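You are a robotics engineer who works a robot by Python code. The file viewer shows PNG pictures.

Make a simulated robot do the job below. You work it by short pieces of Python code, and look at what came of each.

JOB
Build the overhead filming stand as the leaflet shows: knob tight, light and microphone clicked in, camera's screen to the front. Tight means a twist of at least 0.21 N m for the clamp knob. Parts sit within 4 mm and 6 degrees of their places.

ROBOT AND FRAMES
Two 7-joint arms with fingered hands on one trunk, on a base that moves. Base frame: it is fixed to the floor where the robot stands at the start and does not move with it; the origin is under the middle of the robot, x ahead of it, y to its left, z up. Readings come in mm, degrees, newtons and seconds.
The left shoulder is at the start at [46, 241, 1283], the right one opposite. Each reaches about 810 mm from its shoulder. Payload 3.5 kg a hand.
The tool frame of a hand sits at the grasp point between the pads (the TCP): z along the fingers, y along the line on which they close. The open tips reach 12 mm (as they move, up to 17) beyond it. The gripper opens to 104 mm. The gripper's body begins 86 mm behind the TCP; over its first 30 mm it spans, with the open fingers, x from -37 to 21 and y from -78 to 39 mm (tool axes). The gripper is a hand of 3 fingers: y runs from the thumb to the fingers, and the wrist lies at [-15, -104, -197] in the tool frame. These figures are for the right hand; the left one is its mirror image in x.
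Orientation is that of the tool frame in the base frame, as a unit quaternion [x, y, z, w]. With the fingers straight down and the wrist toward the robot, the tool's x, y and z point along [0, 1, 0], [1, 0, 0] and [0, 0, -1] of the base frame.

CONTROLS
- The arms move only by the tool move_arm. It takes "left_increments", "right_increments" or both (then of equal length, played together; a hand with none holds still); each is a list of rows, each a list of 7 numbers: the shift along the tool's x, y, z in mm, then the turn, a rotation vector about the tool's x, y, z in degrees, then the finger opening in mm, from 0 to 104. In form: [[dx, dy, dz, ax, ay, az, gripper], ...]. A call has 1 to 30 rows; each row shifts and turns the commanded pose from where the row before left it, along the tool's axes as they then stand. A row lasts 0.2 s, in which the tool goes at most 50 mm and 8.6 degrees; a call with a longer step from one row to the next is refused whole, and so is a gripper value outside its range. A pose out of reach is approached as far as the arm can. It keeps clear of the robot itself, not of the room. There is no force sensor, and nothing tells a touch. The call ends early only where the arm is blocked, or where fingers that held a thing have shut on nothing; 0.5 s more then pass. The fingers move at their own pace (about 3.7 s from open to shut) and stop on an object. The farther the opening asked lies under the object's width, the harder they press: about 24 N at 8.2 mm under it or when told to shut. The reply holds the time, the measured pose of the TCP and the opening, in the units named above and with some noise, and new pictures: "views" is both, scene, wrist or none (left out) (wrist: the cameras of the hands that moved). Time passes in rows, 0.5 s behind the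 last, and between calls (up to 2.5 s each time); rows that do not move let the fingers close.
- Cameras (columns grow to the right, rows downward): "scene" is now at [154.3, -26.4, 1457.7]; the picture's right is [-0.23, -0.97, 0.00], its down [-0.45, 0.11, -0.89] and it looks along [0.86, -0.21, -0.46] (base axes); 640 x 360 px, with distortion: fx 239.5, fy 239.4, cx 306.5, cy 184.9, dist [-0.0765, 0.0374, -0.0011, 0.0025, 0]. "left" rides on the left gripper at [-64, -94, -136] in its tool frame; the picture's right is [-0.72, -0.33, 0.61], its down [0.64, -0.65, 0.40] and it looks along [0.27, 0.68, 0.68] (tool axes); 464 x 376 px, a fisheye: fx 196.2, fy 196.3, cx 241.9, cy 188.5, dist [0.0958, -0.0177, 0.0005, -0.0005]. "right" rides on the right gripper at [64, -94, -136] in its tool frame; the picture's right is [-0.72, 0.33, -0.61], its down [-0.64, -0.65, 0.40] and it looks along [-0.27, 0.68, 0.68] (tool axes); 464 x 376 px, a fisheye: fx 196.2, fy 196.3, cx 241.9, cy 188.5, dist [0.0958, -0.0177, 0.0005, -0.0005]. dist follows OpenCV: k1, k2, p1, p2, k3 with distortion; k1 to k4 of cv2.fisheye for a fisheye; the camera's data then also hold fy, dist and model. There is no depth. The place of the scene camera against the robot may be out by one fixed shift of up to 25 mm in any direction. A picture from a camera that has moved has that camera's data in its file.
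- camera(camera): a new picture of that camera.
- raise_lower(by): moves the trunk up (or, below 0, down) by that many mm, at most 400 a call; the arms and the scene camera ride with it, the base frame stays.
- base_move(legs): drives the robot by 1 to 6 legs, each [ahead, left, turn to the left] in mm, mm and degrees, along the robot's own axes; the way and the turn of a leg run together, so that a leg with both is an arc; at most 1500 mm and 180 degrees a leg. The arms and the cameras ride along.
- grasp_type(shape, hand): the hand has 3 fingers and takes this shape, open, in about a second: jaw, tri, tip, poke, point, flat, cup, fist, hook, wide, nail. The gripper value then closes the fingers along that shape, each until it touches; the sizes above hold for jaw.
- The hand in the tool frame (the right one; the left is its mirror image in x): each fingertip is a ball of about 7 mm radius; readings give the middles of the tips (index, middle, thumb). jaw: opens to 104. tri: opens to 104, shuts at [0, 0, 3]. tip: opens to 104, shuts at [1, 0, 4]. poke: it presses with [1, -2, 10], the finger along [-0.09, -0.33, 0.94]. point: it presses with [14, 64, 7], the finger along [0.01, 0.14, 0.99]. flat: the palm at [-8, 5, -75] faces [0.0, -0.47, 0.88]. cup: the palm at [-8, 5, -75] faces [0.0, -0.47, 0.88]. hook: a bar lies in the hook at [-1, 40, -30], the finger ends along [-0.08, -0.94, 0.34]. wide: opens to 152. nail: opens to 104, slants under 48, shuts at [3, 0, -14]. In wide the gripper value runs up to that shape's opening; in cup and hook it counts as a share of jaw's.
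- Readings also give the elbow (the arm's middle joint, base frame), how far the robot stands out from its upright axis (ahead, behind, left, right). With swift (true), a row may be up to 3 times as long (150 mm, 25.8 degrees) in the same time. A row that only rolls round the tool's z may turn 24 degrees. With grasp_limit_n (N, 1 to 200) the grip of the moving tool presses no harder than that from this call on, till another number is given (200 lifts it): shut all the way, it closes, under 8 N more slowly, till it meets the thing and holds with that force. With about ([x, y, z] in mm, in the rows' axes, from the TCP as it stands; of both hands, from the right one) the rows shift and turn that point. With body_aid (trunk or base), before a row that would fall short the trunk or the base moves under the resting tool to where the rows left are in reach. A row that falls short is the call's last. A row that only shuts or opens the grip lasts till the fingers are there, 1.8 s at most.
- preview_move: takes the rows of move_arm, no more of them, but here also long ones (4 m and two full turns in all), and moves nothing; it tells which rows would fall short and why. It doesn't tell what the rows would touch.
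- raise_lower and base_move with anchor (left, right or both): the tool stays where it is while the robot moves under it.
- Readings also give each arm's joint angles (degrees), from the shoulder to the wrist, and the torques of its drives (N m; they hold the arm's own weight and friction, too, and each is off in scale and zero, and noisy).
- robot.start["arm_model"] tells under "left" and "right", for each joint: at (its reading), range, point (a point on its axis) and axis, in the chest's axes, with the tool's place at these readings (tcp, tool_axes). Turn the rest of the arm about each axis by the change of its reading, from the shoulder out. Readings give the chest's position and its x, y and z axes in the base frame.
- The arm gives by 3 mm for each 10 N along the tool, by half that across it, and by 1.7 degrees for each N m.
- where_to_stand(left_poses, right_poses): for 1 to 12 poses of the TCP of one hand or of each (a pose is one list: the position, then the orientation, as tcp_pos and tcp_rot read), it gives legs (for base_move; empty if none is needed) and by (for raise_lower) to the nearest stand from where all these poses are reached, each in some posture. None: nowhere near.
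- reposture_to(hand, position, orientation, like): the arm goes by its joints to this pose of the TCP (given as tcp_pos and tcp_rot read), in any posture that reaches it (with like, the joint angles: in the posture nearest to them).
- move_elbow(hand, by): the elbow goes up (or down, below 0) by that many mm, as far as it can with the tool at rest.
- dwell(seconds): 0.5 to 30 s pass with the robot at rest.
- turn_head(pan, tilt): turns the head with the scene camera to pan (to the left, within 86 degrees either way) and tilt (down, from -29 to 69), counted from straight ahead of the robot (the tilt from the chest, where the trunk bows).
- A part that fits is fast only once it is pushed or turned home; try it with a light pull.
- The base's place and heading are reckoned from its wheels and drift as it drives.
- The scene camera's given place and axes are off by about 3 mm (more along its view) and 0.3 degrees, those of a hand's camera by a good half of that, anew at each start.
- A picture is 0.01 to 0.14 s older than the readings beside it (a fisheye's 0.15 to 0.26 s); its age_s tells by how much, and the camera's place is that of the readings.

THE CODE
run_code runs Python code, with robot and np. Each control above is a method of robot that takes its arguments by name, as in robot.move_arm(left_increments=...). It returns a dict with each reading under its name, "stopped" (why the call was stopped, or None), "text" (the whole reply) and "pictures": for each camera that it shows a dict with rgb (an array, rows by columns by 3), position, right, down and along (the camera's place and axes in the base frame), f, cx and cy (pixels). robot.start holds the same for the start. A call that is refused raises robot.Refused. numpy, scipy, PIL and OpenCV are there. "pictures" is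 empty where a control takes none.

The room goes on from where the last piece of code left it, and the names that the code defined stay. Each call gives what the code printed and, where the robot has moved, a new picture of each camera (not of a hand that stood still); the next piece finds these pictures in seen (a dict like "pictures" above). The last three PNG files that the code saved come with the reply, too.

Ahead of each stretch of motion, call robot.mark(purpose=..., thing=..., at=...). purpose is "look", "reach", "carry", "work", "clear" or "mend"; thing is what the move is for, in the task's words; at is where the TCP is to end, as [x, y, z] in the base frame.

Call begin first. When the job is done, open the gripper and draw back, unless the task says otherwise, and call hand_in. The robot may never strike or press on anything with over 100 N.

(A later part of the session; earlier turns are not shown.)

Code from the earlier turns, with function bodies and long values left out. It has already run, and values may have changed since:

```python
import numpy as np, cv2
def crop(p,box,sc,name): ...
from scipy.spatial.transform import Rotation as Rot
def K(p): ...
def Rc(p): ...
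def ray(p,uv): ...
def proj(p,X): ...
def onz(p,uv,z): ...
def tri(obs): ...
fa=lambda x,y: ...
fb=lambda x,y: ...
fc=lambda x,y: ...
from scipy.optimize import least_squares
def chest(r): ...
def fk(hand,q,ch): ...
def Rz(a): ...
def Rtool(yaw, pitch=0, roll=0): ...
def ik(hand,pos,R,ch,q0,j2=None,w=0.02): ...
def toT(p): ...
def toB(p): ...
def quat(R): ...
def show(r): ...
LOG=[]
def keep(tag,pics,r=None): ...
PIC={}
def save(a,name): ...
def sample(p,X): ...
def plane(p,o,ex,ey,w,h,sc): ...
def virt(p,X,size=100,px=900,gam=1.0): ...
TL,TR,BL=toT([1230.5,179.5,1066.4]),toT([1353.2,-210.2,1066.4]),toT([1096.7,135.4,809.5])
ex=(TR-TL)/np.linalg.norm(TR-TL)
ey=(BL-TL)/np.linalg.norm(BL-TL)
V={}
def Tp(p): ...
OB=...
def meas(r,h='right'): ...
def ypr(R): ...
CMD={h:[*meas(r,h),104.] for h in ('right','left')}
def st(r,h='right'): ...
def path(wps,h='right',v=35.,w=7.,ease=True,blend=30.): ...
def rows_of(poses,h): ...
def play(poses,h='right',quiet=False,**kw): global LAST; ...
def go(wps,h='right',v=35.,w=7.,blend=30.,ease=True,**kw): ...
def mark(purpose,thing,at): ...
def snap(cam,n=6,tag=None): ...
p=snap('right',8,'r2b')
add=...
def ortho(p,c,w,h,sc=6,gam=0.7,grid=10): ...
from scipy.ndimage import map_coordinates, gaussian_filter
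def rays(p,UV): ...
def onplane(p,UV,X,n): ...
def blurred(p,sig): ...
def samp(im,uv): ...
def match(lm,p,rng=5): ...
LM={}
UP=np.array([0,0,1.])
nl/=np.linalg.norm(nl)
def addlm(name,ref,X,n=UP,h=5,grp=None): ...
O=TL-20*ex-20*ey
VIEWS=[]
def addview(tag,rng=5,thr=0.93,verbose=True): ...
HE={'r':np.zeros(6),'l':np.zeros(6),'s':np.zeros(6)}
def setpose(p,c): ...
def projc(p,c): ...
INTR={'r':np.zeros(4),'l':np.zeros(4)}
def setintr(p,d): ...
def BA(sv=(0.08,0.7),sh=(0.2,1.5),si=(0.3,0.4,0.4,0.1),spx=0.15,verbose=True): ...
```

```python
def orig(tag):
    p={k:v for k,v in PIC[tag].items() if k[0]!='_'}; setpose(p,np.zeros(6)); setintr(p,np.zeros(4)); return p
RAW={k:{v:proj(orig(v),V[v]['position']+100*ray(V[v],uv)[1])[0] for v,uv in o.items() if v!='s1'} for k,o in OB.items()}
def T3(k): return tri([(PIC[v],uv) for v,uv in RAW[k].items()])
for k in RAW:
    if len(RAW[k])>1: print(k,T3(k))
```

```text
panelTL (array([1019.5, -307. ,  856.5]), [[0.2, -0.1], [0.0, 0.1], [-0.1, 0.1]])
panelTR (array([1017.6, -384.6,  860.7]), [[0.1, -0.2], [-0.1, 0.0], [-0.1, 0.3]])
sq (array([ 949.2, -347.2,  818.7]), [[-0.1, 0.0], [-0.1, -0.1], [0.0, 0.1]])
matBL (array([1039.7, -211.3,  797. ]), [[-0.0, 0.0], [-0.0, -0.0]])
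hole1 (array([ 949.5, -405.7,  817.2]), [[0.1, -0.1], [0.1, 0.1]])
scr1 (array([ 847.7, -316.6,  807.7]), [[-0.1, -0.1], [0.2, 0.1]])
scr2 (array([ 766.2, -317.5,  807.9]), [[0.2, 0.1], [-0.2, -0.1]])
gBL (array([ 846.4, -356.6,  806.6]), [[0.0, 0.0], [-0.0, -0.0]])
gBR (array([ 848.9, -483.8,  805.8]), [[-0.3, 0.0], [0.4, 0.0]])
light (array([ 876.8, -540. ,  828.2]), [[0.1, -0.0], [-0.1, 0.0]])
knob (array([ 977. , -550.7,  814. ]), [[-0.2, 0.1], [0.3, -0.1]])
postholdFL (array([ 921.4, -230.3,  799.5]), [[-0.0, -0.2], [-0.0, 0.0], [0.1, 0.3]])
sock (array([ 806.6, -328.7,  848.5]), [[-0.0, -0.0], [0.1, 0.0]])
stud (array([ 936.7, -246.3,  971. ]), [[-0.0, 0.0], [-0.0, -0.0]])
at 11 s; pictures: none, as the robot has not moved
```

```python
def look(tag,cam='right',rng=4,ba=True,verbose=False):
    p=snap(cam,8,tag); p['pos0']=p['position'].copy(); p['R0']=Rc(p); setpose(p,HE[cam[0]]); setintr(p,INTR[cam[0]])
    addview(tag,rng,verbose=verbose)
    if ba: BA()
    print('cam in tool (given)',p['Rt'].T@(p['pos0']-p['tcp']),'adjusted',p['Rt'].T@(p['position']-p['tcp']))
    return p
r=go([([1016,-346,885],Rtool(0),30)])
p=look('r3')
for k in ['panelTL','panelTR','sock','matBL']: print(k,T3(k))
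V['r3']=virt(p,[1018,-346,850],140,1000,0.8); save(V['r3']['rgb'],'a.png')
save(plane(p,TL-20*ex-20*ey,ex,ey,450,330,3),'b.png')
```

```text
stop: None t 12.2 tcp [1014.7 -344.3  885.6] ypr [ 0.  -0.1 -0.1] err [-1.3  1.7  0.6] open 29.8 tips [[6.5, 19.9, 2.8], [-10.7, 22.3, 4.3], [0.2, -20.8, 2.4]]
   q [50.4, 9.3, -22.3, 50.9, 14.6, -56.9, 12.6] tau [14.9, 1.73, 1.63, 3.83, 0.05, 0.57, 0.11] elbow [ 637. -404. 1094.] out [721.0, 240.0, 327.0, 343.0] chestz 1284.1
r2 35 rms 0.04 [ 0.03  0.05 -0.    0.19 -0.15 -0.63] []
r1 39 rms 0.08 [ 0.02  0.02 -0.03 -0.27  0.3   0.5 ] []
l1 30 rms 0.10 [-0.02 -0.01 -0.01 -0.15  0.29 -0.02] []
r3 28 rms 0.06 [-0.08 -0.06  0.03  0.26  0.06  0.22] []
HE [-0.21  0.06 -0.04  0.86  0.92  0.42] [0.14 0.14 0.13 1.27 1.2  1.2 ] [-0.12 -0.08 -0.08 -0.7   1.32 -0.1 ] intr {'r': array([ 0.08, -0.06, -0.03, -0.02]), 'l': array([-0.07,  0.07, -0.1 , -0.04])} cost 30.3
cam in tool (given) [  65.01  -94.44 -136.23] adjusted [  63.4   -94.27 -136.08]
panelTL (array([1019.4, -306.7,  857. ]), [[0.2, -0.1], [0.0, 0.1], [-0.1, 0.1]])
panelTR (array([1017.4, -384.1,  861.3]), [[0.1, -0.1], [-0.1, -0.0], [-0.1, 0.3]])
sock (array([ 806.8, -328.5,  849.3]), [[-0.0, -0.0], [0.1, 0.0]])
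matBL (array([1039.6, -211. ,  797.5]), [[-0.0, 0.0], [-0.0, -0.1]])
at 12 s; pictures: scene, right, a.png, b.png
```

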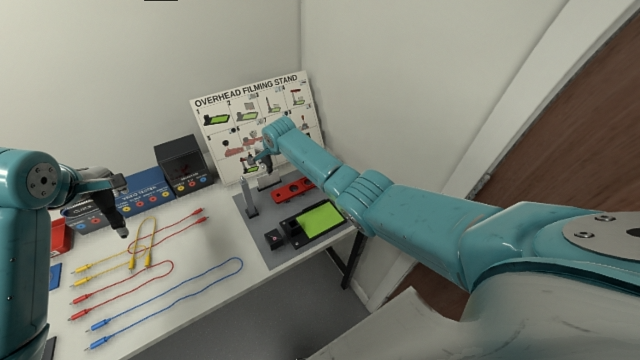

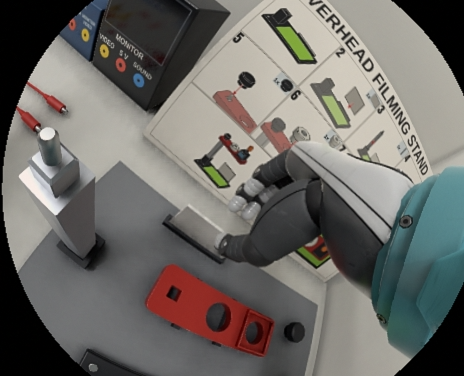

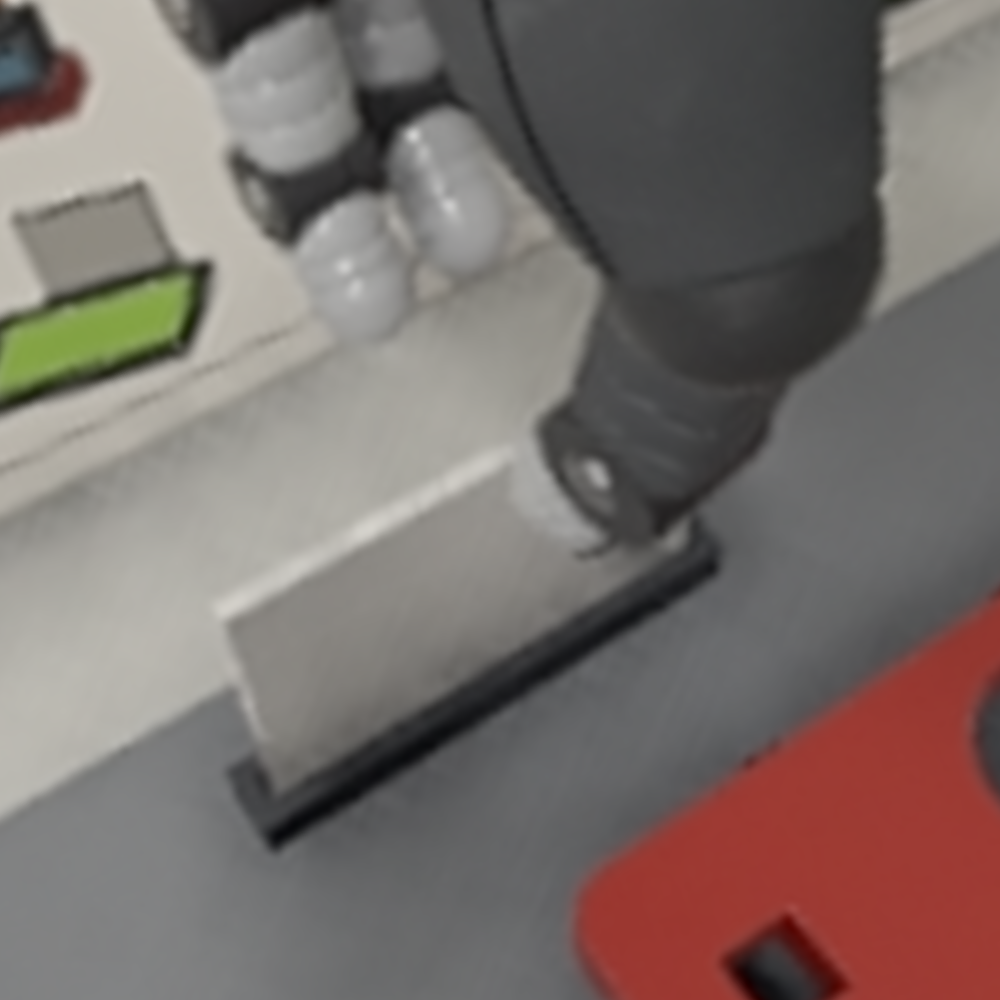

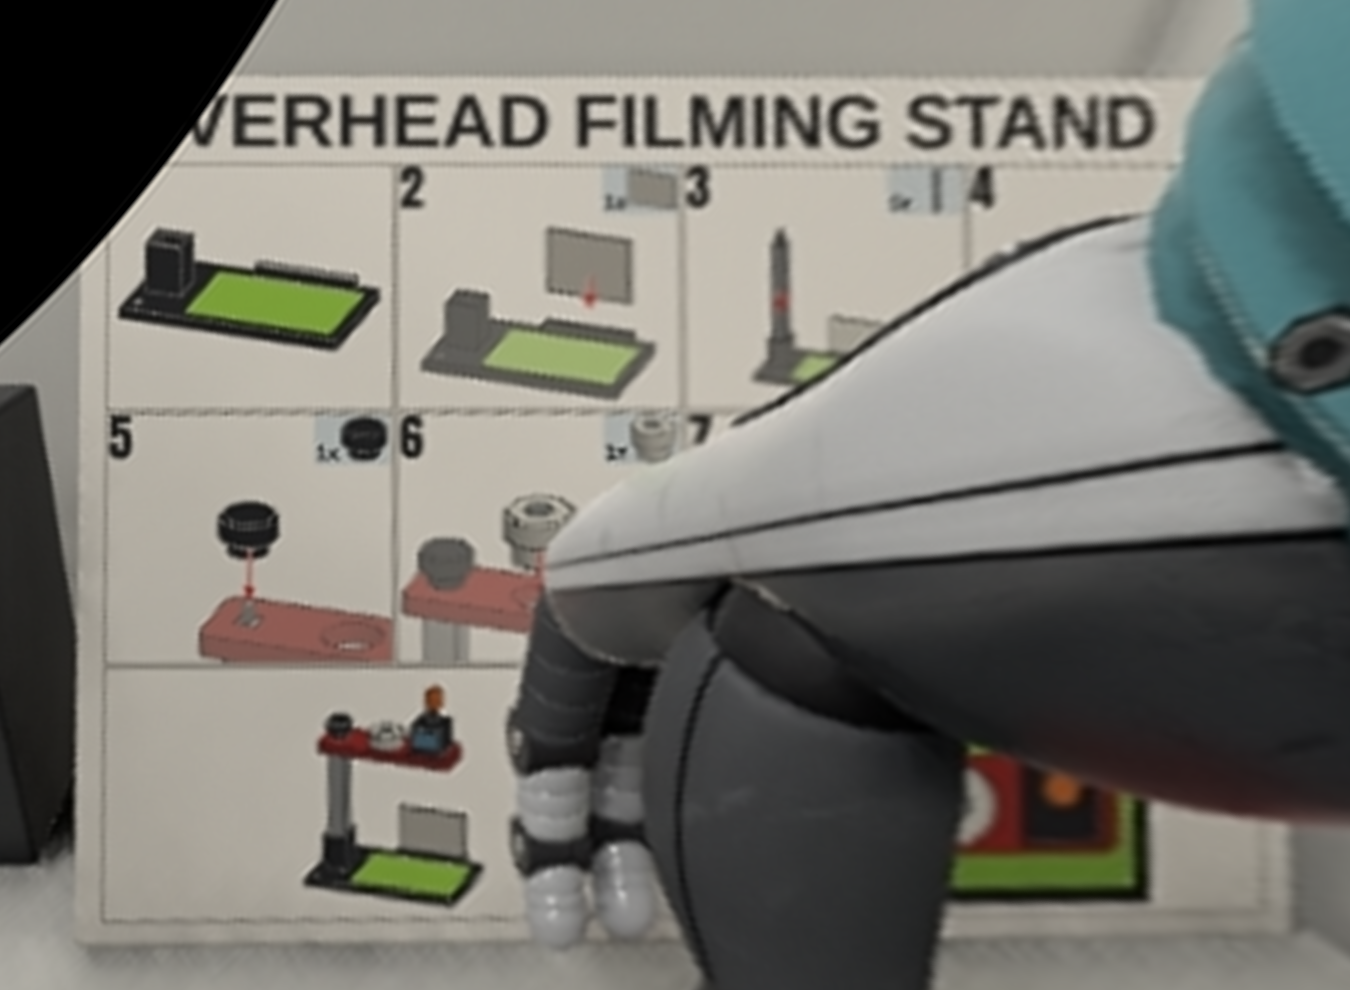

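```python
def seg(a,b,lo=0.12,hi=0.88,n=None):
    a=np.array(a,float); b=np.array(b,float); n=n or 12
    t=np.linspace(lo,hi,n)[:,None]; return a+(b-a)*t, np.tile((b-a)/np.linalg.norm(b-a),(n,1)), np.linspace(a,b,8)
def frame(u,v,z,yaw=0,pit=0,rol=0):
    R=Rot.from_euler('ZYX',[yaw,pit,rol],degrees=True).as_matrix(); o=np.array([u,v,z]); F=lambda x,y,z_:o+R@np.array([x,y,z_]); F.R=R; F.o=o; return F
def rect(F,a,b,z,pre,n=12):
    a/=2;b/=2
    return {pre+'F':seg(F(-a,b,z),F(-a,-b,z),n=n),pre+'B':seg(F(a,b,z),F(a,-b,z),n=n),pre+'L':seg(F(-a,b,z),F(a,b,z),n=n if a>4 else 3,lo=.12 if a>4 else .35,hi=.88 if a>4 else .65),pre+'R':seg(F(-a,-b,z),F(a,-b,z),n=n if a>4 else 3,lo=.12 if a>4 else .35,hi=.88 if a>4 else .65)}
def verts(F,a,b,z0,z1,pre,n=12):
    a/=2;b/=2
    return {pre+k:seg(F(x,y,z0),F(x,y,z1),n=n) for k,(x,y) in dict(FL=(-a,b),FR=(-a,-b),BL=(a,b),BR=(a,-b)).items()}
def circ(F,x,y,z,r,a0=0,a1=360,n=24):
    t=np.radians(np.linspace(a0,a1,n,endpoint=False)); P=np.array([F(x+r*np.cos(a),y+r*np.sin(a),z) for a in t]); T=np.array([F.R@[-np.sin(a),np.cos(a),0] for a in t])
    return P,T,np.array([F(x+r*np.cos(a),y+r*np.sin(a),z) for a in np.radians(np.linspace(a0,a1,40))])
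def cylsides(F,x,y,z0,z1,r,p,pre,n=8):
    c=F.R.T@(p['position']-F.o); d=np.hypot(c[0]-x,c[1]-y); a=np.arctan2(c[1]-y,c[0]-x); b=np.arccos(min(1,r/d))
    return {pre+k:seg(F(x+r*np.cos(t),y+r*np.sin(t),z0),F(x+r*np.cos(t),y+r*np.sin(t),z1),n=n) for k,t in (('L',a-b),('R',a+b))}
def azim(F,p):
    c=F.R.T@(p['position']-F.o); return np.degrees(np.arctan2(c[1],c[0]))
def pick(E,spec):
    P=[];T=[];N=[]
    for sname in spec.split():
        nm,*rg=sname.split(':'); a,b,_=E[nm]
        if rg: i0,i1=int(float(rg[0])*len(a)),int(np.ceil(float(rg[1])*len(a))); a,b=a[i0:i1],b[i0:i1]
        P.append(a);T.append(b);N+=[nm]*len(a)
    return np.vstack(P),np.vstack(T),np.array(N)
def findedge(p,P,T,rng):
    uv=proj(p,P); t=proj(p,P+0.2*T)-uv; t/=np.linalg.norm(t,axis=1)[:,None]; n=np.stack([-t[:,1],t[:,0]],1)
    ss=np.arange(-rng-.5,rng+.5+1e-6,0.1); im=np.asarray(p['rgb'],np.float32)
    if '_sp' not in p:
        from scipy.ndimage import spline_filter
        p['_sp']=[spline_filter(im[...,c]) for c in range(3)]
    I=0
    for o in (-.7,0,.7):
        U=uv[:,None]+o*t[:,None]+ss[None,:,None]*n[:,None]
        I=I+np.stack([map_coordinates(p['_sp'][c],[U[...,1],U[...,0]],order=3,prefilter=False,mode='nearest') for c in range(3)],-1)/3
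    G=np.linalg.norm(I[:,10:]-I[:,:-10],axis=2); sc=ss[5:-5]
    loc=np.zeros_like(G,bool); loc[:,1:-1]=(G[:,1:-1]>=G[:,:-2])&(G[:,1:-1]>=G[:,2:])
    W=G*loc*np.exp(-.5*(sc/(0.7*rng))**2); j=W.argmax(1); g=G[np.arange(len(G)),j]*(W.max(1)>0)
    return uv+sc[j][:,None]*n,n,g
def fit(model,par,free,use,rngs=(2.5,1.5,1.0),gmin=5,prior={},verbose=True):
    par=dict(par); free=free.split(); p0=dict(par)
    for rng in rngs:
        D={}
        for v,spec in use.items():
            P,T,N=pick(model(par,PIC[v]),spec); D[v]=findedge(PIC[v],P,T,rng)+(N,)
        def f(x,rep=False):
            q=dict(par); q.update(zip(free,x)); e=[]
            for v,spec in use.items():
                P,T,N=pick(model(q,PIC[v]),spec); uv,n,g,_=D[v]; d=((proj(PIC[v],P)-uv)*n).sum(1); ok=g>gmin
                e.append(d[ok]*np.minimum(1,g[ok]/20)/0.3)
                if rep: print('  ',v,' '.join('%s %.2f/%.2f(%d)'%(k,d[ok&(N==k)].mean(),d[ok&(N==k)].std(),(ok&(N==k)).sum()) for k in dict.fromkeys(N) if (ok&(N==k)).any()))
            e.append([(q[k]-p0[k])/prior.get(k,20) for k in free]); return np.concatenate(e)
        sol=least_squares(f,[par[k] for k in free],loss='soft_l1',diff_step=None,x_scale=1.0); par.update(zip(free,sol.x))
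    if verbose:
        f(sol.x,True); sd=np.sqrt(np.diag(np.linalg.pinv(sol.jac.T@sol.jac))); print(' '.join('%s=%.2f(%.2f)'%(k,par[k],d) for k,d in zip(free,sd)))
    return par
def over(tag,X,size,models=(),px=700,gam=0.7,pts=()):
    p=PIC[tag]; vv=virt(p,X,size,px,gam); im=np.ascontiguousarray(np.clip(vv['rgb'],0,255).astype(np.uint8))
    for (m,par),col in zip(models,[(0,255,255),(255,255,0),(255,0,255),(0,255,0)]):
        for k,e in m(par,p).items(): cv2.polylines(im,[(proj(vv,e[2])*16).round().astype(np.int32)],False,col,1,cv2.LINE_AA,4)
    for q in pts: cv2.drawMarker(im,tuple(proj(vv,q)[0].round().astype(int).tolist()),(255,0,255),0,10,1)
    V[tag+'_']=vv; return im
def m_panel(q,p):
    F=frame(q['u'],q['v'],q['z'],q['yaw'],q['pit'],q['rol']); return {**rect(F,q['t'],q['L'],0,'t',20),**verts(F,q['t'],q['L'],0,-q['H'],'v'),**rect(F,q['t'],q['L'],-q['H'],'b',20)}
pan=dict(u=1018.4,v=-345.5,z=858,yaw=0,pit=0,rol=0,t=3,L=78,H=52)
pan=fit(m_panel,pan,'u v z yaw pit t L H',{'r1':'tF vFR vFL bF','r2':'tF tB vFR vBL bF','r3':'tF:0:0.55 tB:0:0.55 vFL vBL bF:0:0.7','l1':'tF:0:0.3 tF:0.75:1 tB:0:0.3 tB:0.75:1'},rngs=(1.5,1.2,1))
def m_slot(q,p):
    F=frame(q['u'],q['v'],q['z'],q['yaw']); return {**rect(F,q['a'],q['b'],0,'i',20),**rect(F,q['A'],q['B'],0,'o',20)}
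zz=814;c=onz(V['r2'],(910,690),zz); c=onplane(PIC['r2'],proj(orig('r2'),c),[0,0,zz],UP)[0]
slot=fit(m_slot,dict(u=c[0],v=c[1],z=zz,yaw=1,a=4.5,b=82,A=10,B=88),'u v z yaw a b',{'r1':'iF iB iL iR','r2':'iF iB iL iR'},rngs=(1.5,1.2,1))
sock=fit(m_slot,dict(u=806.8,v=-328.5,z=849.3,yaw=1,a=22,b=22,A=30,B=30),'u v z yaw a b',{'r1':'iF iB iL iR','r2':'iF iB iL iR'})
grn=fit(m_slot,dict(u=807,v=-420,z=807,yaw=1,a=80,b=126,A=30,B=30),'u v z yaw a b',{'r1':'iF iB iL:0:0.25 iL:0.8:1 iR','r2':'iB iL:0.75:1 iR:0.7:1'})
save(np.hstack([over(t,[1018,-346,835],120,[(m_panel,pan)],600) for t in ('r2','r3','l1')]),'a.png')
save(np.hstack([over(t,[840,-390,820],190,[(m_slot,slot),(m_slot,sock)],800,.5) for t in ('r1','r2')]),'b.png')
def m_tips(q,p):
    E={}
    for i,t in enumerate(p['r']['right_fingertips']):
        c=p['tcp']+p['Rt']@t; d=c-p['position']; d/=np.linalg.norm(d); a=np.cross(d,UP); a/=np.linalg.norm(a); b=np.cross(d,a)
        E[i]=(0,0,np.array([c+7*(a*np.cos(x)+b*np.sin(x)) for x in np.linspace(0,6.283,30)]))
    return E
save(np.hstack([over(t,PIC[t]['tcp'],sz,[(m_tips,0)],600) for t,sz in (('r1',140),('r2',90),('r3',80))]),'c.png')
```

```text
r1 tF -0.04/0.08(20) vFR 0.12/0.26(12) vFL -0.06/0.36(12) bF -0.03/0.08(20)
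   r2 tF 0.11/0.08(20) tB 0.09/0.08(20) vFR 0.00/0.10(11) vBL -0.13/0.46(11) bF 0.08/0.10(20)
   r3 tF 0.05/0.06(11) tB 0.02/0.06(11) vFL 0.03/0.40(9) vBL 0.03/0.40(9) bF -0.06/0.07(14)
   l1 tF -0.49/0.04(11) tB -0.49/0.04(11)
u=1017.60(0.48) v=-344.27(0.17) z=858.55(0.72) yaw=0.64(0.17) pit=-0.39(0.60) t=0.03(0.11) L=80.60(0.27) H=55.51(0.97)
   r1 iF -0.19/0.03(20) iB 0.22/0.07(20) iL 0.00/0.00(3) iR -0.15/0.05(3)
   r2 iF 0.15/0.16(20) iB -0.14/0.08(20) iL -0.00/0.00(3) iR 0.11/0.05(3)
u=854.63(0.08) v=-427.05(0.29) z=818.92(0.46) yaw=0.89(0.20) a=4.55(0.14) b=83.59(0.37)
   r1 iF 0.27/0.11(20) iB -0.35/0.19(20) iL 0.03/0.11(20) iR -0.07/0.10(20)
   r2 iF -0.15/0.06(20) iB 0.18/0.13(20) iL -0.03/0.11(20) iR 0.04/0.07(20)
u=807.26(0.06) v=-328.54(0.08) z=849.94(0.33) yaw=0.43(0.40) a=22.94(0.12) b=21.19(0.09)
   r1 iF -0.00/0.08(20) iB 0.02/0.07(20) iL -0.01/0.06(9) iR -0.05/0.11(20)
   r2 iB -0.01/0.07(20) iL 0.02/0.07(5) iR 0.14/0.10(6)
u=805.59(0.09) v=-420.29(0.25) z=807.71(0.53) yaw=0.87(0.12) a=83.94(0.15) b=126.09(0.27)
Traceback (most recent call last):
  File "code17", line 83, in <module>
    save(np.hstack([over(t,PIC[t]['tcp'],sz,[(m_tips,0)],600) for t,sz in (('r1',140),('r2',90),('r3',80))]),'c.png')
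                           ~~~~~~^^^^^^^
KeyError: 'tcp'
at 12 s; pictures: a.png, b.png
```

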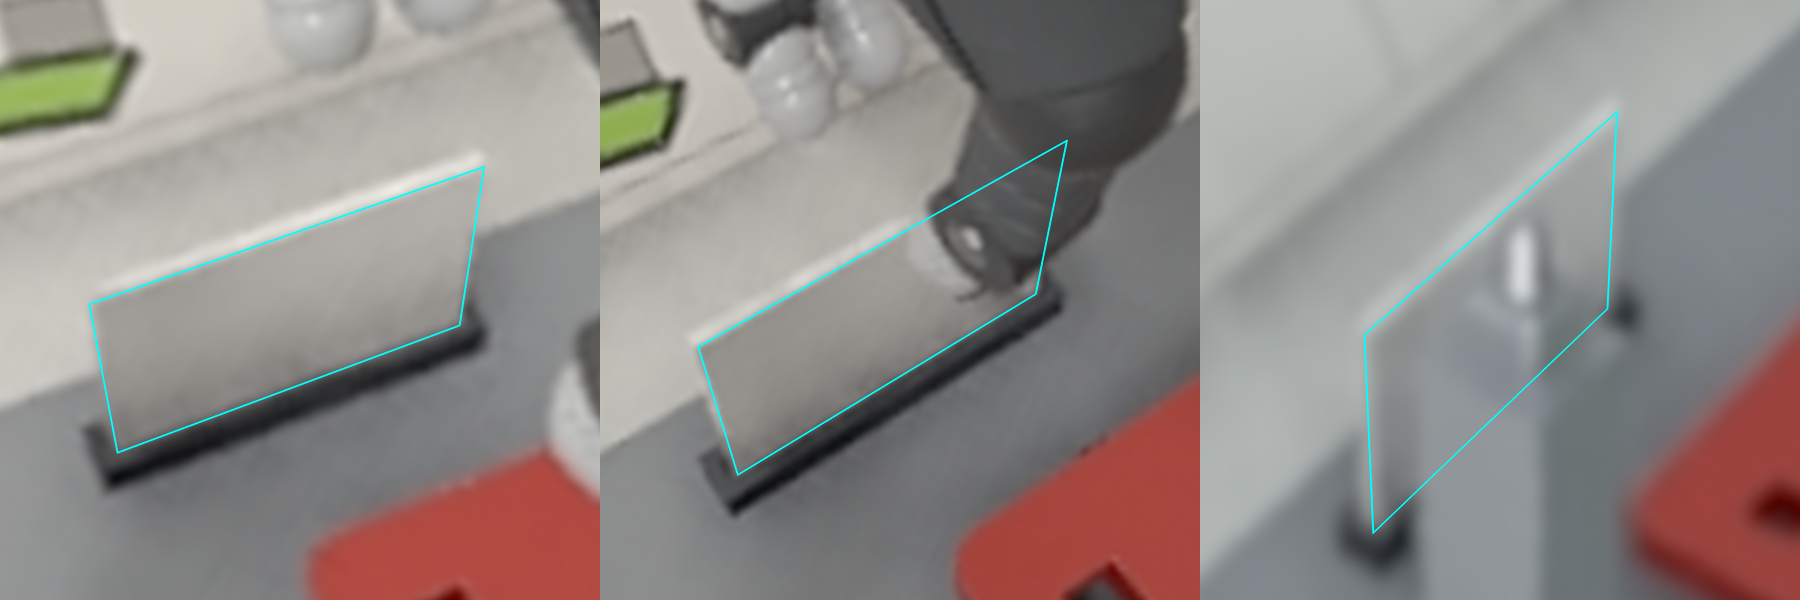

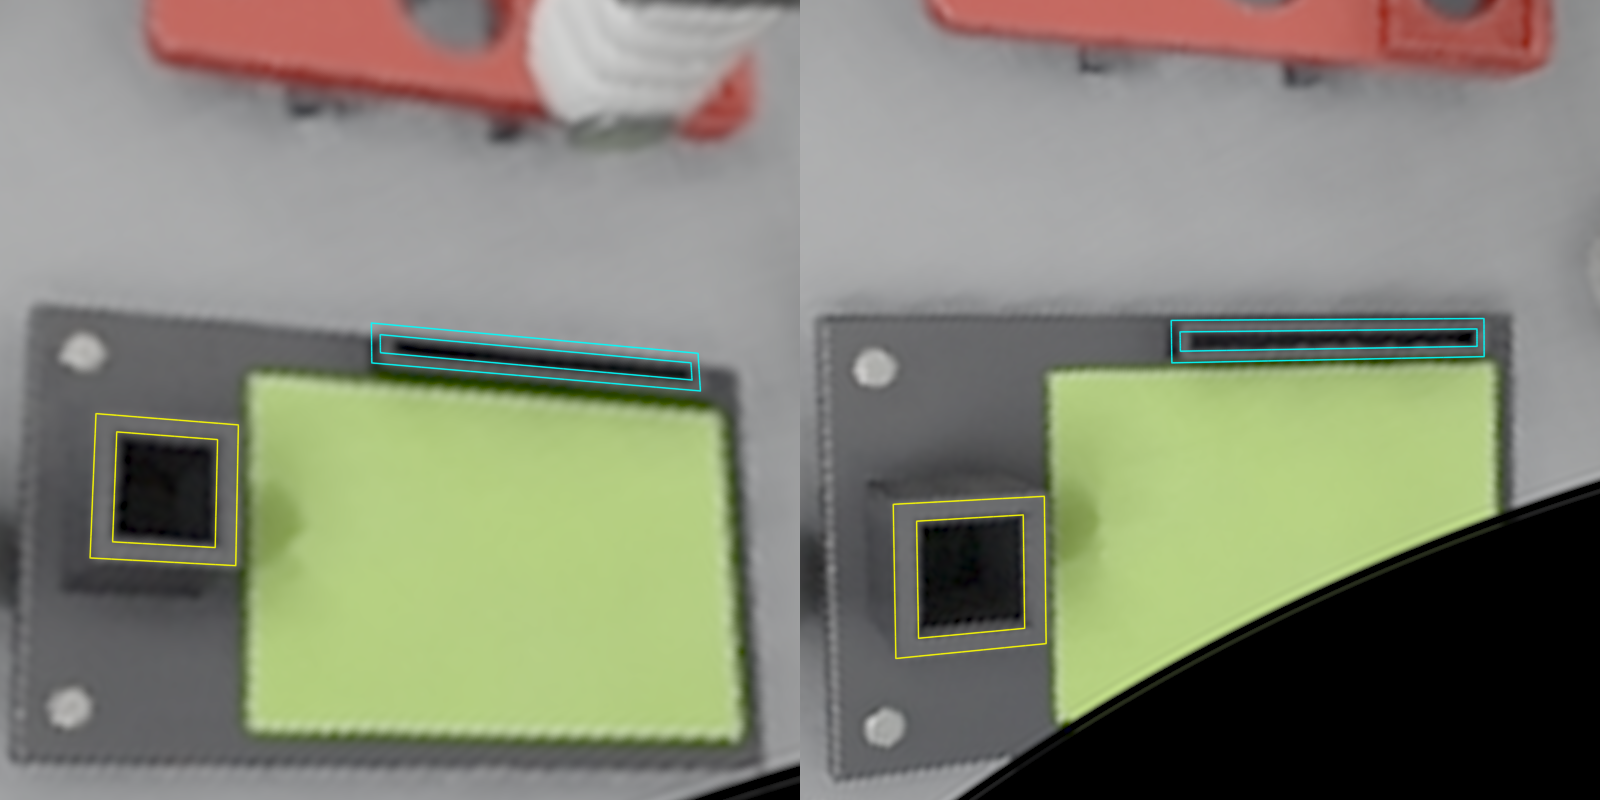

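```python
r=go([([1020,-345,868],Rtool(0.7),24),([1020,-345,845],Rtool(0.7),20)],v=20,blend=8)
p=look('r4')
save(np.hstack([over(t,PIC[t]['tcp'],sz,[(m_tips,0),(m_panel,pan)],600) for t,sz in (('r2',90),('r3',80),('r4',110))]),'c.png')
```

```text
stop: None t 13.5 tcp [1020.  -344.2  845.4] ypr [ 0.4 -0.1 -0.1] err [-0.   0.8  0.4] open 19.5 tips [[5.3, 14.2, 4.5], [-11.0, 17.0, 4.0], [-0.4, -14.3, 1.8]]
   q [53.0, 6.5, -22.6, 36.5, 15.1, -46.0, 9.9] tau [15.29, 0.98, 1.3, 3.81, 0.07, 0.51, 0.11] elbow [ 646. -383. 1103.] out [722.0, 240.0, 327.0, 327.0] chestz 1284.1
r2 35 rms 0.04 [ 0.02  0.03 -0.01  0.2  -0.06 -1.07] []
r1 39 rms 0.08 [ 0.01  0.02 -0.04 -0.32  0.32  0.73] []
l1 30 rms 0.10 [-0.02 -0.01 -0.01 -0.07  0.24 -0.05] []
r3 28 rms 0.05 [-0.12 -0.09  0.02  0.4   0.18 -0.74] []
r4 24 rms 0.05 [ 0.06  0.04  0.02 -0.18 -0.26  1.15] []
HE [-0.22  0.04 -0.03  0.42  0.81  0.32] [0.13 0.13 0.13 1.25 1.18 1.2 ] [-0.15 -0.05 -0.07 -0.34  1.1  -0.25] intr {'r': array([ 0.05, -0.05, -0.07, -0.02]), 'l': array([-0.04,  0.03, -0.14, -0.02])} cost 37.8
cam in tool (given) [  65.46  -94.57 -136.32] adjusted [  64.54  -93.85 -135.25]
at 13 s; pictures: scene, right, c.png
```

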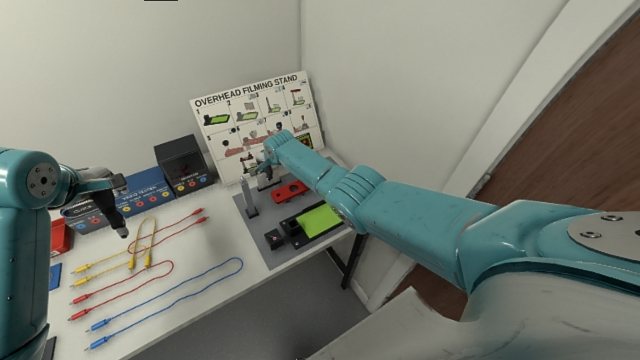

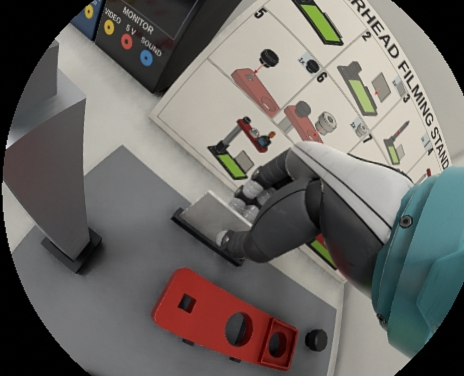

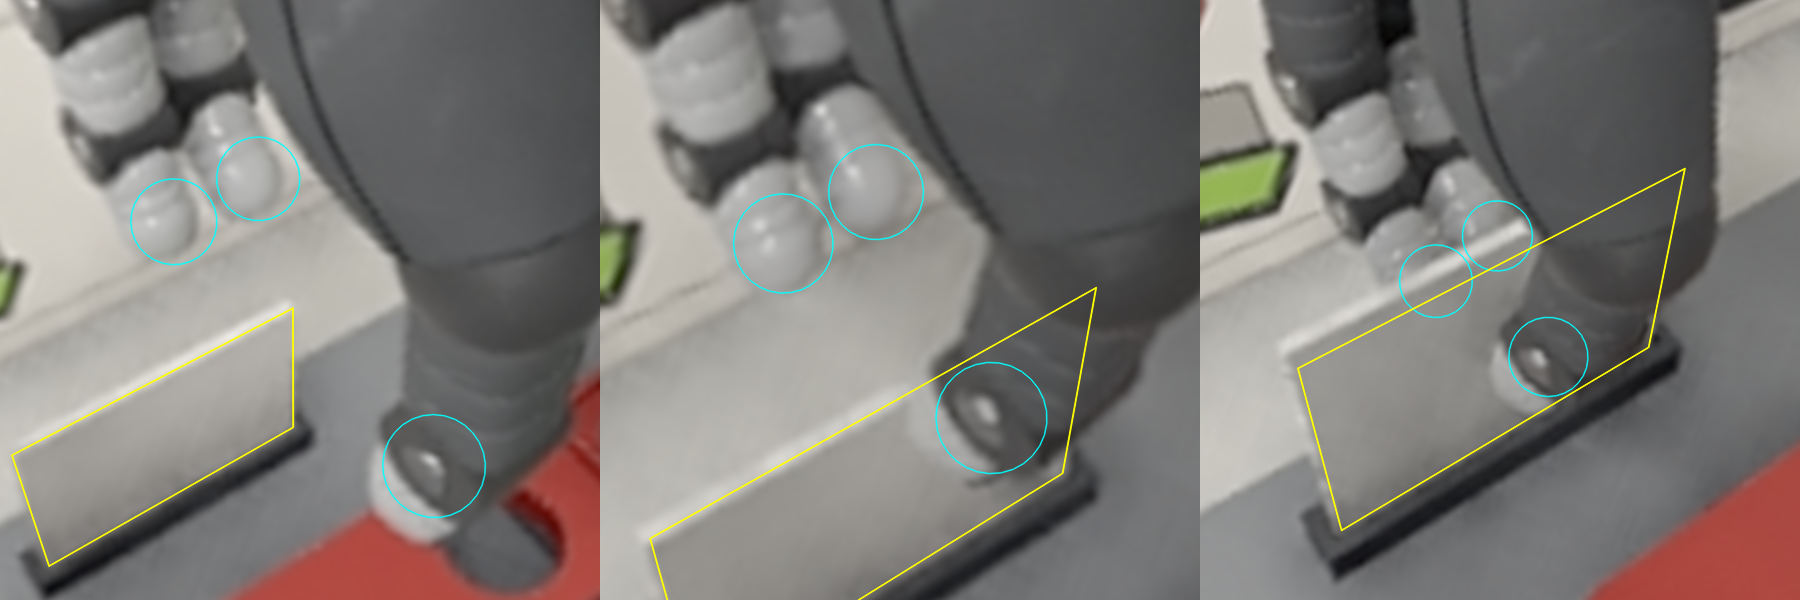

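```python
def addpx(name,ref,uv,z,n=UP,h=5,grp=None): addlm(name,ref,onplane(PIC[ref],uv,[0,0,z],UP)[0],n,h,grp)
addpx('ph1','r4',(175,219),801,h=5); addpx('ph2','r4',(241,262),801,h=4)
addpx('po1','r4',(77,270),801,h=5); addpx('po2','r4',(100,239),802,h=5)
addpx('ra1','r4',(180,271),819,h=7); addpx('ra2','r4',(155,318),819,h=7); addpx('ra3','r4',(187.5,303),819,h=11); addpx('ra4','r4',(238.5,329.5),817,h=18); addpx('kn','r4',(316,340),812,h=13)
for t in VIEWS: addview(t,2.5,verbose=False)
BA()
for k,l in LM.items():
    if k[0]!='l' or k=='light': print(k,l['X'],list(l['obs']))
use={'r1':'tF vFR bF','r2':'tF vFR bF','r3':'tF:0:0.55 vFL bF:0:0.7','l1':'tF:0:0.3 tF:0.75:1'}
pan['t']=0.01
pan=fit(m_panel,pan,'u v z yaw pit L H',use,rngs=(1.5,1.2,1))
pan4=fit(m_panel,pan,'u v yaw pit',{'r4':'tF:0:0.55 vFL bF:0:0.5'},rngs=(3,1.5,1))
save(np.hstack([over(t,[1018,-346,835],120,[(m_panel,pan),(m_panel,pan4)],800) for t in ('r3','r4')]),'c.png')
```

```text
r2 40 rms 0.21 [ 0.02  0.05 -0.    0.1   0.02 -1.09] ['po2', 'ra1']
r1 43 rms 0.19 [ 0.01  0.03 -0.03 -0.46  0.28  0.7 ] ['po2', 'ra1']
l1 32 rms 0.10 [-0.03 -0.   -0.01 -0.09  0.19 -0.09] []
r3 36 rms 0.06 [-0.1  -0.12 -0.01  0.64  0.27 -0.71] []
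r4 33 rms 0.05 [ 0.04  0.05  0.04 -0.23 -0.38  1.18] []
HE [-0.2   0.06 -0.05  0.16  0.89  0.35] [0.13 0.13 0.13 1.23 1.17 1.19] [-0.21 -0.02 -0.07 -0.41  0.88 -0.43] intr {'r': array([ 0.02, -0.  , -0.13, -0.03]), 'l': array([-0.05,  0.01, -0.17, -0.03])} cost 72.9
scr1 [ 846.9  -315.47  809.49] ['r2', 'r1']
scr2 [ 765.68 -316.96  809.47] ['r2', 'r1']
gBL [ 845.6  -355.14  809.06] ['r2', 'r1']
gBR [ 847.98 -480.28  809.06] ['r2', 'r1']
light [ 875.88 -536.74  830.89] ['r2', 'r1']
gFL [ 762.74 -354.11  813.  ] ['r1']
gFR [ 763.79 -479.05  813.  ] ['r1']
matBL [1037.92 -210.59  798.79] ['r1', 'l1', 'r3', 'r4']
matFL [ 736.84 -214.07  806.  ] ['r1']
jack [ 787.3  -259.06  862.  ] ['r1']
matBR [1041.85 -614.11  798.76] ['r2', 'r1', 'r3', 'r4']
jk0 [1125.66  -71.54  838.88] ['r2', 'r1', 'l1', 'r3', 'r4']
jk1 [1125.93 -108.58  837.83] ['r2', 'r1', 'l1', 'r3', 'r4']
jk2 [1126.38 -145.28  838.09] ['r2', 'r1', 'l1', 'r3', 'r4']
jk7 [ 993.87 -101.62  801.  ] ['r2', 'r1', 'r3']
jk8 [1034.89 -100.25  801.99] ['r2', 'r1', 'l1', 'r3']
ph1 [1011.9  -302.16  801.75] ['r4', 'r2', 'r1', 'l1', 'r3']
ph2 [1016.87 -388.85  803.08] ['r4', 'r2', 'r1']
po1 [ 923.01 -262.4   812.27] ['r4', 'r3']
po2 [ 952.28 -261.27  809.93] ['r4', 'r2', 'r1', 'r3']
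ra1 [ 969.37 -329.39  814.08] ['r4', 'r2', 'r1', 'r3']
ra2 [ 925.67 -329.41  816.86] ['r4', 'r3']
ra3 [ 948.37 -346.39  819.81] ['r4', 'r2', 'r3']
ra4 [ 948.39 -405.39  817.52] ['r4', 'l1', 'r3']
kn [ 973.91 -545.26  811.74] ['r4', 'r3']
   r1 tF -0.02/0.08(20) vFR 0.09/0.25(12) bF -0.00/0.08(20)
   r2 tF 0.06/0.09(20) vFR 0.01/0.10(11) bF 0.05/0.09(20)
   r3 tF 0.09/0.05(11) vFL 0.10/0.45(12) bF -0.06/0.07(14)
   l1 tF -0.41/0.03(11)
u=1016.08(0.54) v=-342.97(0.19) z=859.28(0.80) yaw=0.59(0.20) pit=-0.34(0.64) L=81.23(0.30) H=55.34(1.02)
   r4 tF 0.17/0.13(5) vFL 0.21/0.58(10) bF -0.01/0.07(10)
u=1017.93(0.45) v=-342.61(0.16) yaw=0.47(0.67) pit=1.20(0.45)
at 13 s; pictures: c.png
```

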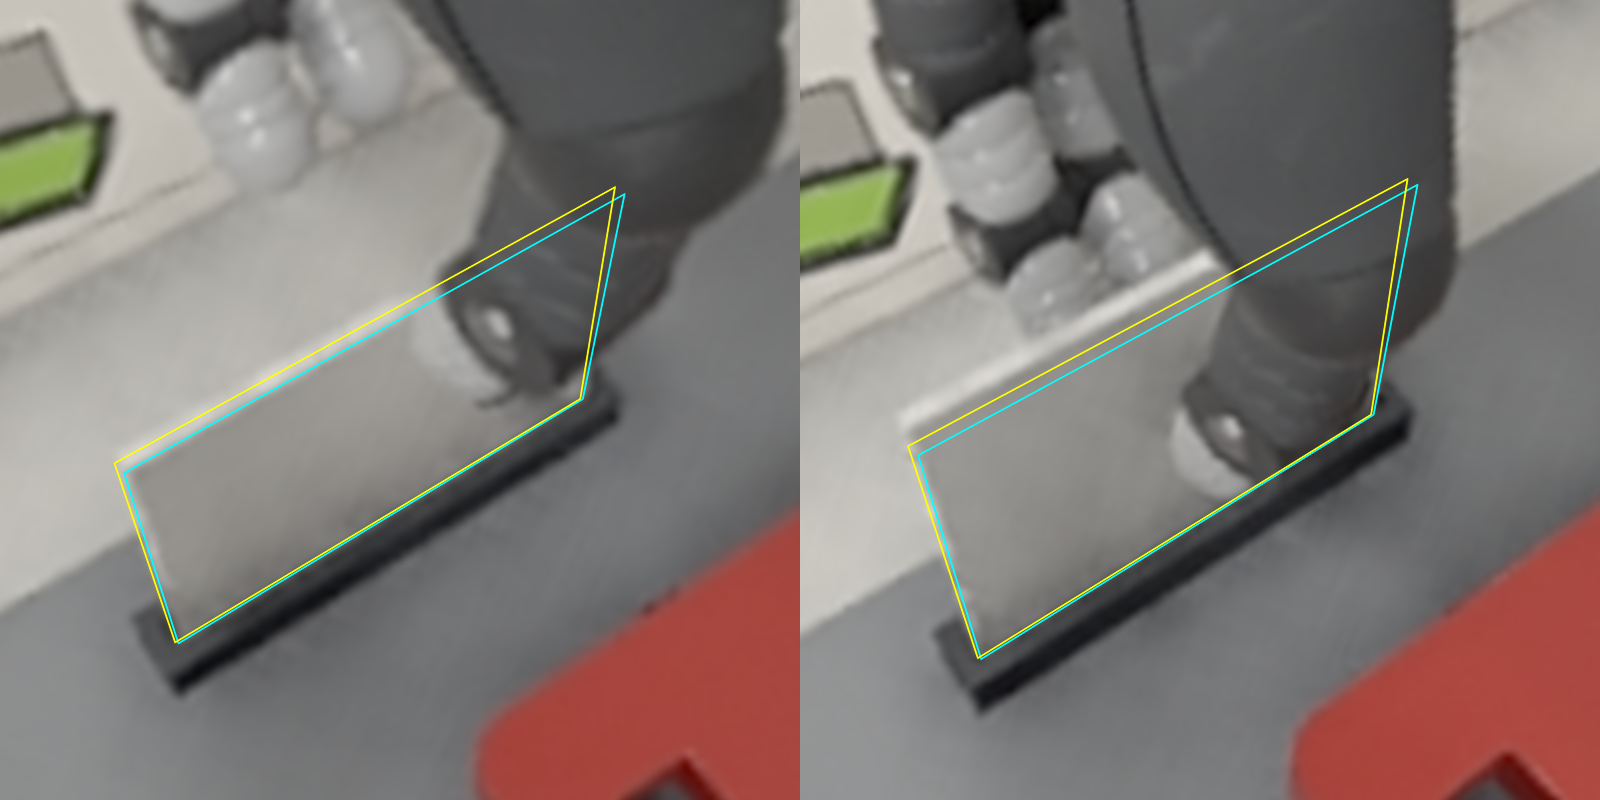

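```python
for k in ['po1','po2','ra1','ra2','ph1','ph2']: LM.pop(k)
p=PIC['r2b']; p['pos0']=p['position'].copy(); p['R0']=Rc(p); setpose(p,HE['r']); addview('r2b',3,verbose=False)
p=look('r4b')
print(PIC['r4']['pos0'],p['pos0'],p['age_s'],PIC['r4']['age_s'])
```

```text
r2 36 rms 0.03 [ 0.01  0.04 -0.    0.06  0.02 -1.  ] []
r1 39 rms 0.09 [ 0.    0.03 -0.04 -0.54  0.31  1.03] []
l1 31 rms 0.10 [-0.04 -0.   -0.01 -0.02  0.17 -0.07] []
r3 31 rms 0.06 [-0.13 -0.13 -0.01  0.62  0.3  -0.88] []
r4 27 rms 0.03 [ 0.04  0.02  0.02 -0.12 -0.22  0.92] []
r2b 36 rms 0.03 [ 0.01  0.04 -0.    0.05  0.01 -1.  ] []
r4b 27 rms 0.03 [ 0.04  0.02  0.02 -0.09 -0.2   0.94] []
HE [-0.21  0.05 -0.05 -0.13  0.97  0.06] [0.13 0.12 0.12 1.22 1.16 1.19] [-0.23 -0.02 -0.07 -0.1   0.8  -0.3 ] intr {'r': array([ 0.01, -0.03, -0.11, -0.01]), 'l': array([-0.06, -0.05, -0.16, -0.05])} cost 45.9
cam in tool (given) [  65.46  -94.57 -136.32] adjusted [  64.85  -94.45 -135.2 ]
[ 925.13 -279.23  981.8 ] [ 925.13 -279.23  981.8 ] 0.241 0.241
at 13 s; pictures: none, as the robot has not moved
```

```python
def dropview(t):
    VIEWS.remove(t)
    for l in LM.values(): l['obs'].pop(t,None)
dropview('r2b'); dropview('r4b')
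for t in ('r2','r3','r4'): PIC[t]['loose']=2.5
def hold(n=1,g=None,h='right'): return [(CMD[h][0],CMD[h][1],CMD[h][2] if g is None else g)]*n
def go(wps,h='right',v=35.,w=7.,blend=30.,ease=True,rest=0,**kw):
    P=path(wps,h,v,w,ease,blend); return play(P+[P[-1]]*rest,h,**kw)
tp=np.array([1017.8,-344.5,845]); R=Rtool(0.7)
r=play([(tp,R,12),(tp,R,0),(tp,R,0)])
p=look('r5')
pan=fit(m_panel,pan,'u v z yaw pit L H',use,rngs=(1.5,1.2,1))
save(np.hstack([over(t,[1018,-346,835],120,[(m_panel,pan),(m_tips,0)],800) for t in ('r5',)]),'c.png')
```

```text
stop: None t 15.2 tcp [1017.6 -343.6  845.6] ypr [ 0.4 -0.  -0.2] err [-0.2  0.9  0.6] open 0.4 tips [[4.9, 3.6, 3.4], [-11.0, 4.4, 2.2], [0.4, -7.9, 1.9]]
   q [52.1, 6.8, -22.6, 38.3, 14.8, -46.8, 10.4] tau [15.32, 0.82, 1.38, 3.54, 0.08, 0.44, 0.06] elbow [ 642. -387. 1101.] out [712.0, 240.0, 327.0, 329.0] chestz 1284.1
r2 36 rms 0.04 [-0.04  0.03  0.03  0.88 -0.21 -2.1 ] []
r1 39 rms 0.08 [-0.01  0.05 -0.02 -0.23  0.26  0.34] []
l1 31 rms 0.10 [-0.02 -0.   -0.01 -0.1   0.06 -0.12] []
r3 31 rms 0.05 [-0.23 -0.17  0.02  1.8  -0.17 -2.07] []
r4 27 rms 0.04 [-0.02  0.01  0.06  0.97 -0.53 -0.14] []
r5 27 rms 0.04 [ 0.03  0.   -0.01 -0.4   0.01  0.44] []
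HE [-0.18  0.15 -0.05 -0.18  0.59  0.41] [0.13 0.13 0.13 1.23 1.19 1.21] [-0.15 -0.03 -0.09 -0.47  0.26 -0.57] intr {'r': array([ 0.07, -0.11, -0.02, -0.01]), 'l': array([-0.07, -0.02, -0.11, -0.05])} cost 36.7
cam in tool (given) [  64.89  -93.99 -136.54] adjusted [  64.7   -93.98 -135.37]
   r1 tF -0.01/0.07(20) vFR 0.09/0.27(12) bF -0.02/0.09(20)
   r2 tF 0.05/0.08(20) vFR 0.03/0.13(11) bF 0.06/0.09(20)
   r3 tF 0.08/0.06(11) vFL 0.05/0.43(12) bF -0.05/0.08(14)
   l1 tF -0.35/0.05(11)
u=1015.95(0.53) v=-342.83(0.18) z=860.88(0.78) yaw=0.57(0.19) pit=0.19(0.65) L=81.15(0.29) H=54.22(1.00)
at 15 s; pictures: scene, right, c.png
```

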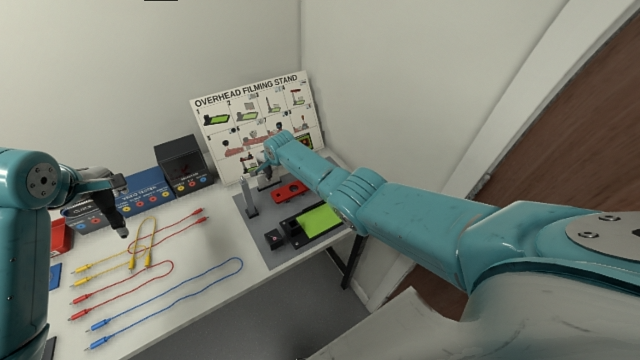

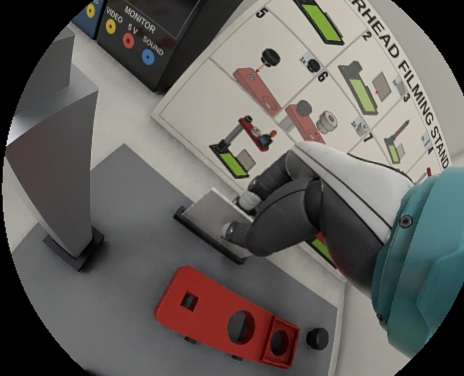

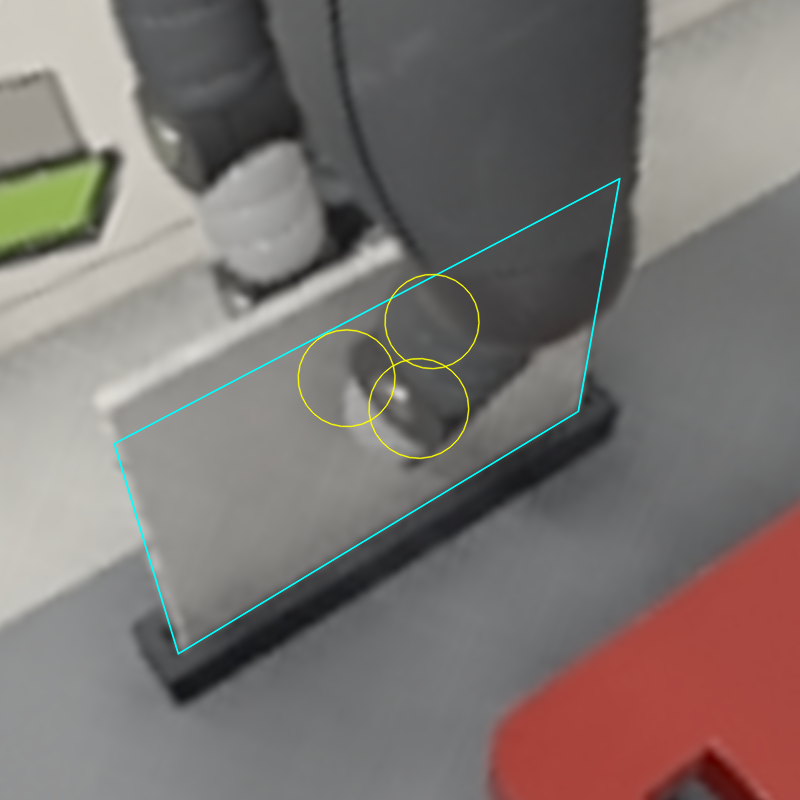

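```python
mark('carry','backdrop panel',[854,-427,856])
r=go([([1017.8,-344.5,860],None,None),([1015,-346,890],None,None)],v=15,blend=8,rest=1)
p=look('r6')
save(np.hstack([over(t,PIC[t]['tcp']+[0,0,-12],120,[],800) for t in ('r5','r6')]),'c.png')
pl=look('l2','left'); save(over('l2',PIC['r6']['tcp']+[0,0,-12],160,[],800),'b.png')
```

```text
stop: None t 16.6 tcp [1014.4 -345.6  890.7] ypr [ 0.4 -0.1 -0.1] err [-0.6  0.4  0.7] open 0.4 tips [[5.7, 4.1, 4.5], [-11.0, 4.4, 2.2], [0.4, -7.9, 1.9]]
   q [49.9, 9.6, -21.9, 52.5, 14.7, -58.0, 12.1] tau [15.7, 0.68, 1.71, 3.66, 0.11, 0.53, 0.07] elbow [ 632. -402. 1092.] out [708.0, 240.0, 327.0, 345.0] chestz 1284.1
r2 36 rms 0.05 [-0.08 -0.    0.06  0.79 -0.55 -2.45] []
r1 39 rms 0.08 [-0.02  0.03  0.01 -0.4   0.13  0.25] []
l1 31 rms 0.11 [-0.03 -0.   -0.01 -0.13  0.05 -0.13] []
r3 31 rms 0.05 [-0.28 -0.2   0.05  1.68 -0.56 -2.62] []
r4 27 rms 0.04 [-0.07 -0.01  0.08  0.85 -0.92 -0.73] []
r5 27 rms 0.04 [-0.01 -0.02  0.01 -0.53 -0.35 -0.12] []
r6 31 rms 0.09 [ 0.08  0.05 -0.06  0.35  0.69  0.9 ] []
HE [-0.15  0.16 -0.07 -0.18  0.66  0.46] [0.13 0.13 0.13 1.23 1.18 1.2 ] [-0.16 -0.03 -0.08 -0.58  0.24 -0.61] intr {'r': array([ 0.09, -0.09, -0.02, -0.  ]), 'l': array([-0.08, -0.02, -0.11, -0.05])} cost 50.8
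cam in tool (given) [  66.95  -94.61 -134.93] adjusted [  65.59  -94.51 -133.57]
r2 36 rms 0.05 [-0.08  0.    0.06  0.77 -0.56 -2.46] []
r1 39 rms 0.08 [-0.02  0.03  0.01 -0.44  0.13  0.23] []
l1 31 rms 0.10 [-0.02 -0.01 -0.   -0.04  0.   -0.1 ] []
r3 31 rms 0.05 [-0.28 -0.21  0.05  1.69 -0.57 -2.62] []
r4 27 rms 0.04 [-0.07 -0.02  0.08  0.87 -0.92 -0.72] []
r5 27 rms 0.04 [-0.01 -0.02  0.01 -0.5  -0.34 -0.12] []
r6 31 rms 0.09 [ 0.08  0.05 -0.06  0.36  0.69  0.9 ] []
l2 28 rms 0.10 [-0.01  0.01 -0.01 -0.1   0.04 -0.03] []
HE [-0.15  0.17 -0.07 -0.21  0.72  0.4 ] [0.13 0.13 0.12 1.2  1.15 1.19] [-0.19 -0.03 -0.09 -0.62  0.19 -0.59] intr {'r': array([ 0.1 , -0.08,  0.02,  0.01]), 'l': array([-0.1 , -0.06, -0.1 , -0.07])} cost 62.4
cam in tool (given) [ -64.32  -94.68 -138.2 ] adjusted [ -63.82  -95.02 -138.97]
at 17 s; pictures: scene, right, c.png, b.png
```

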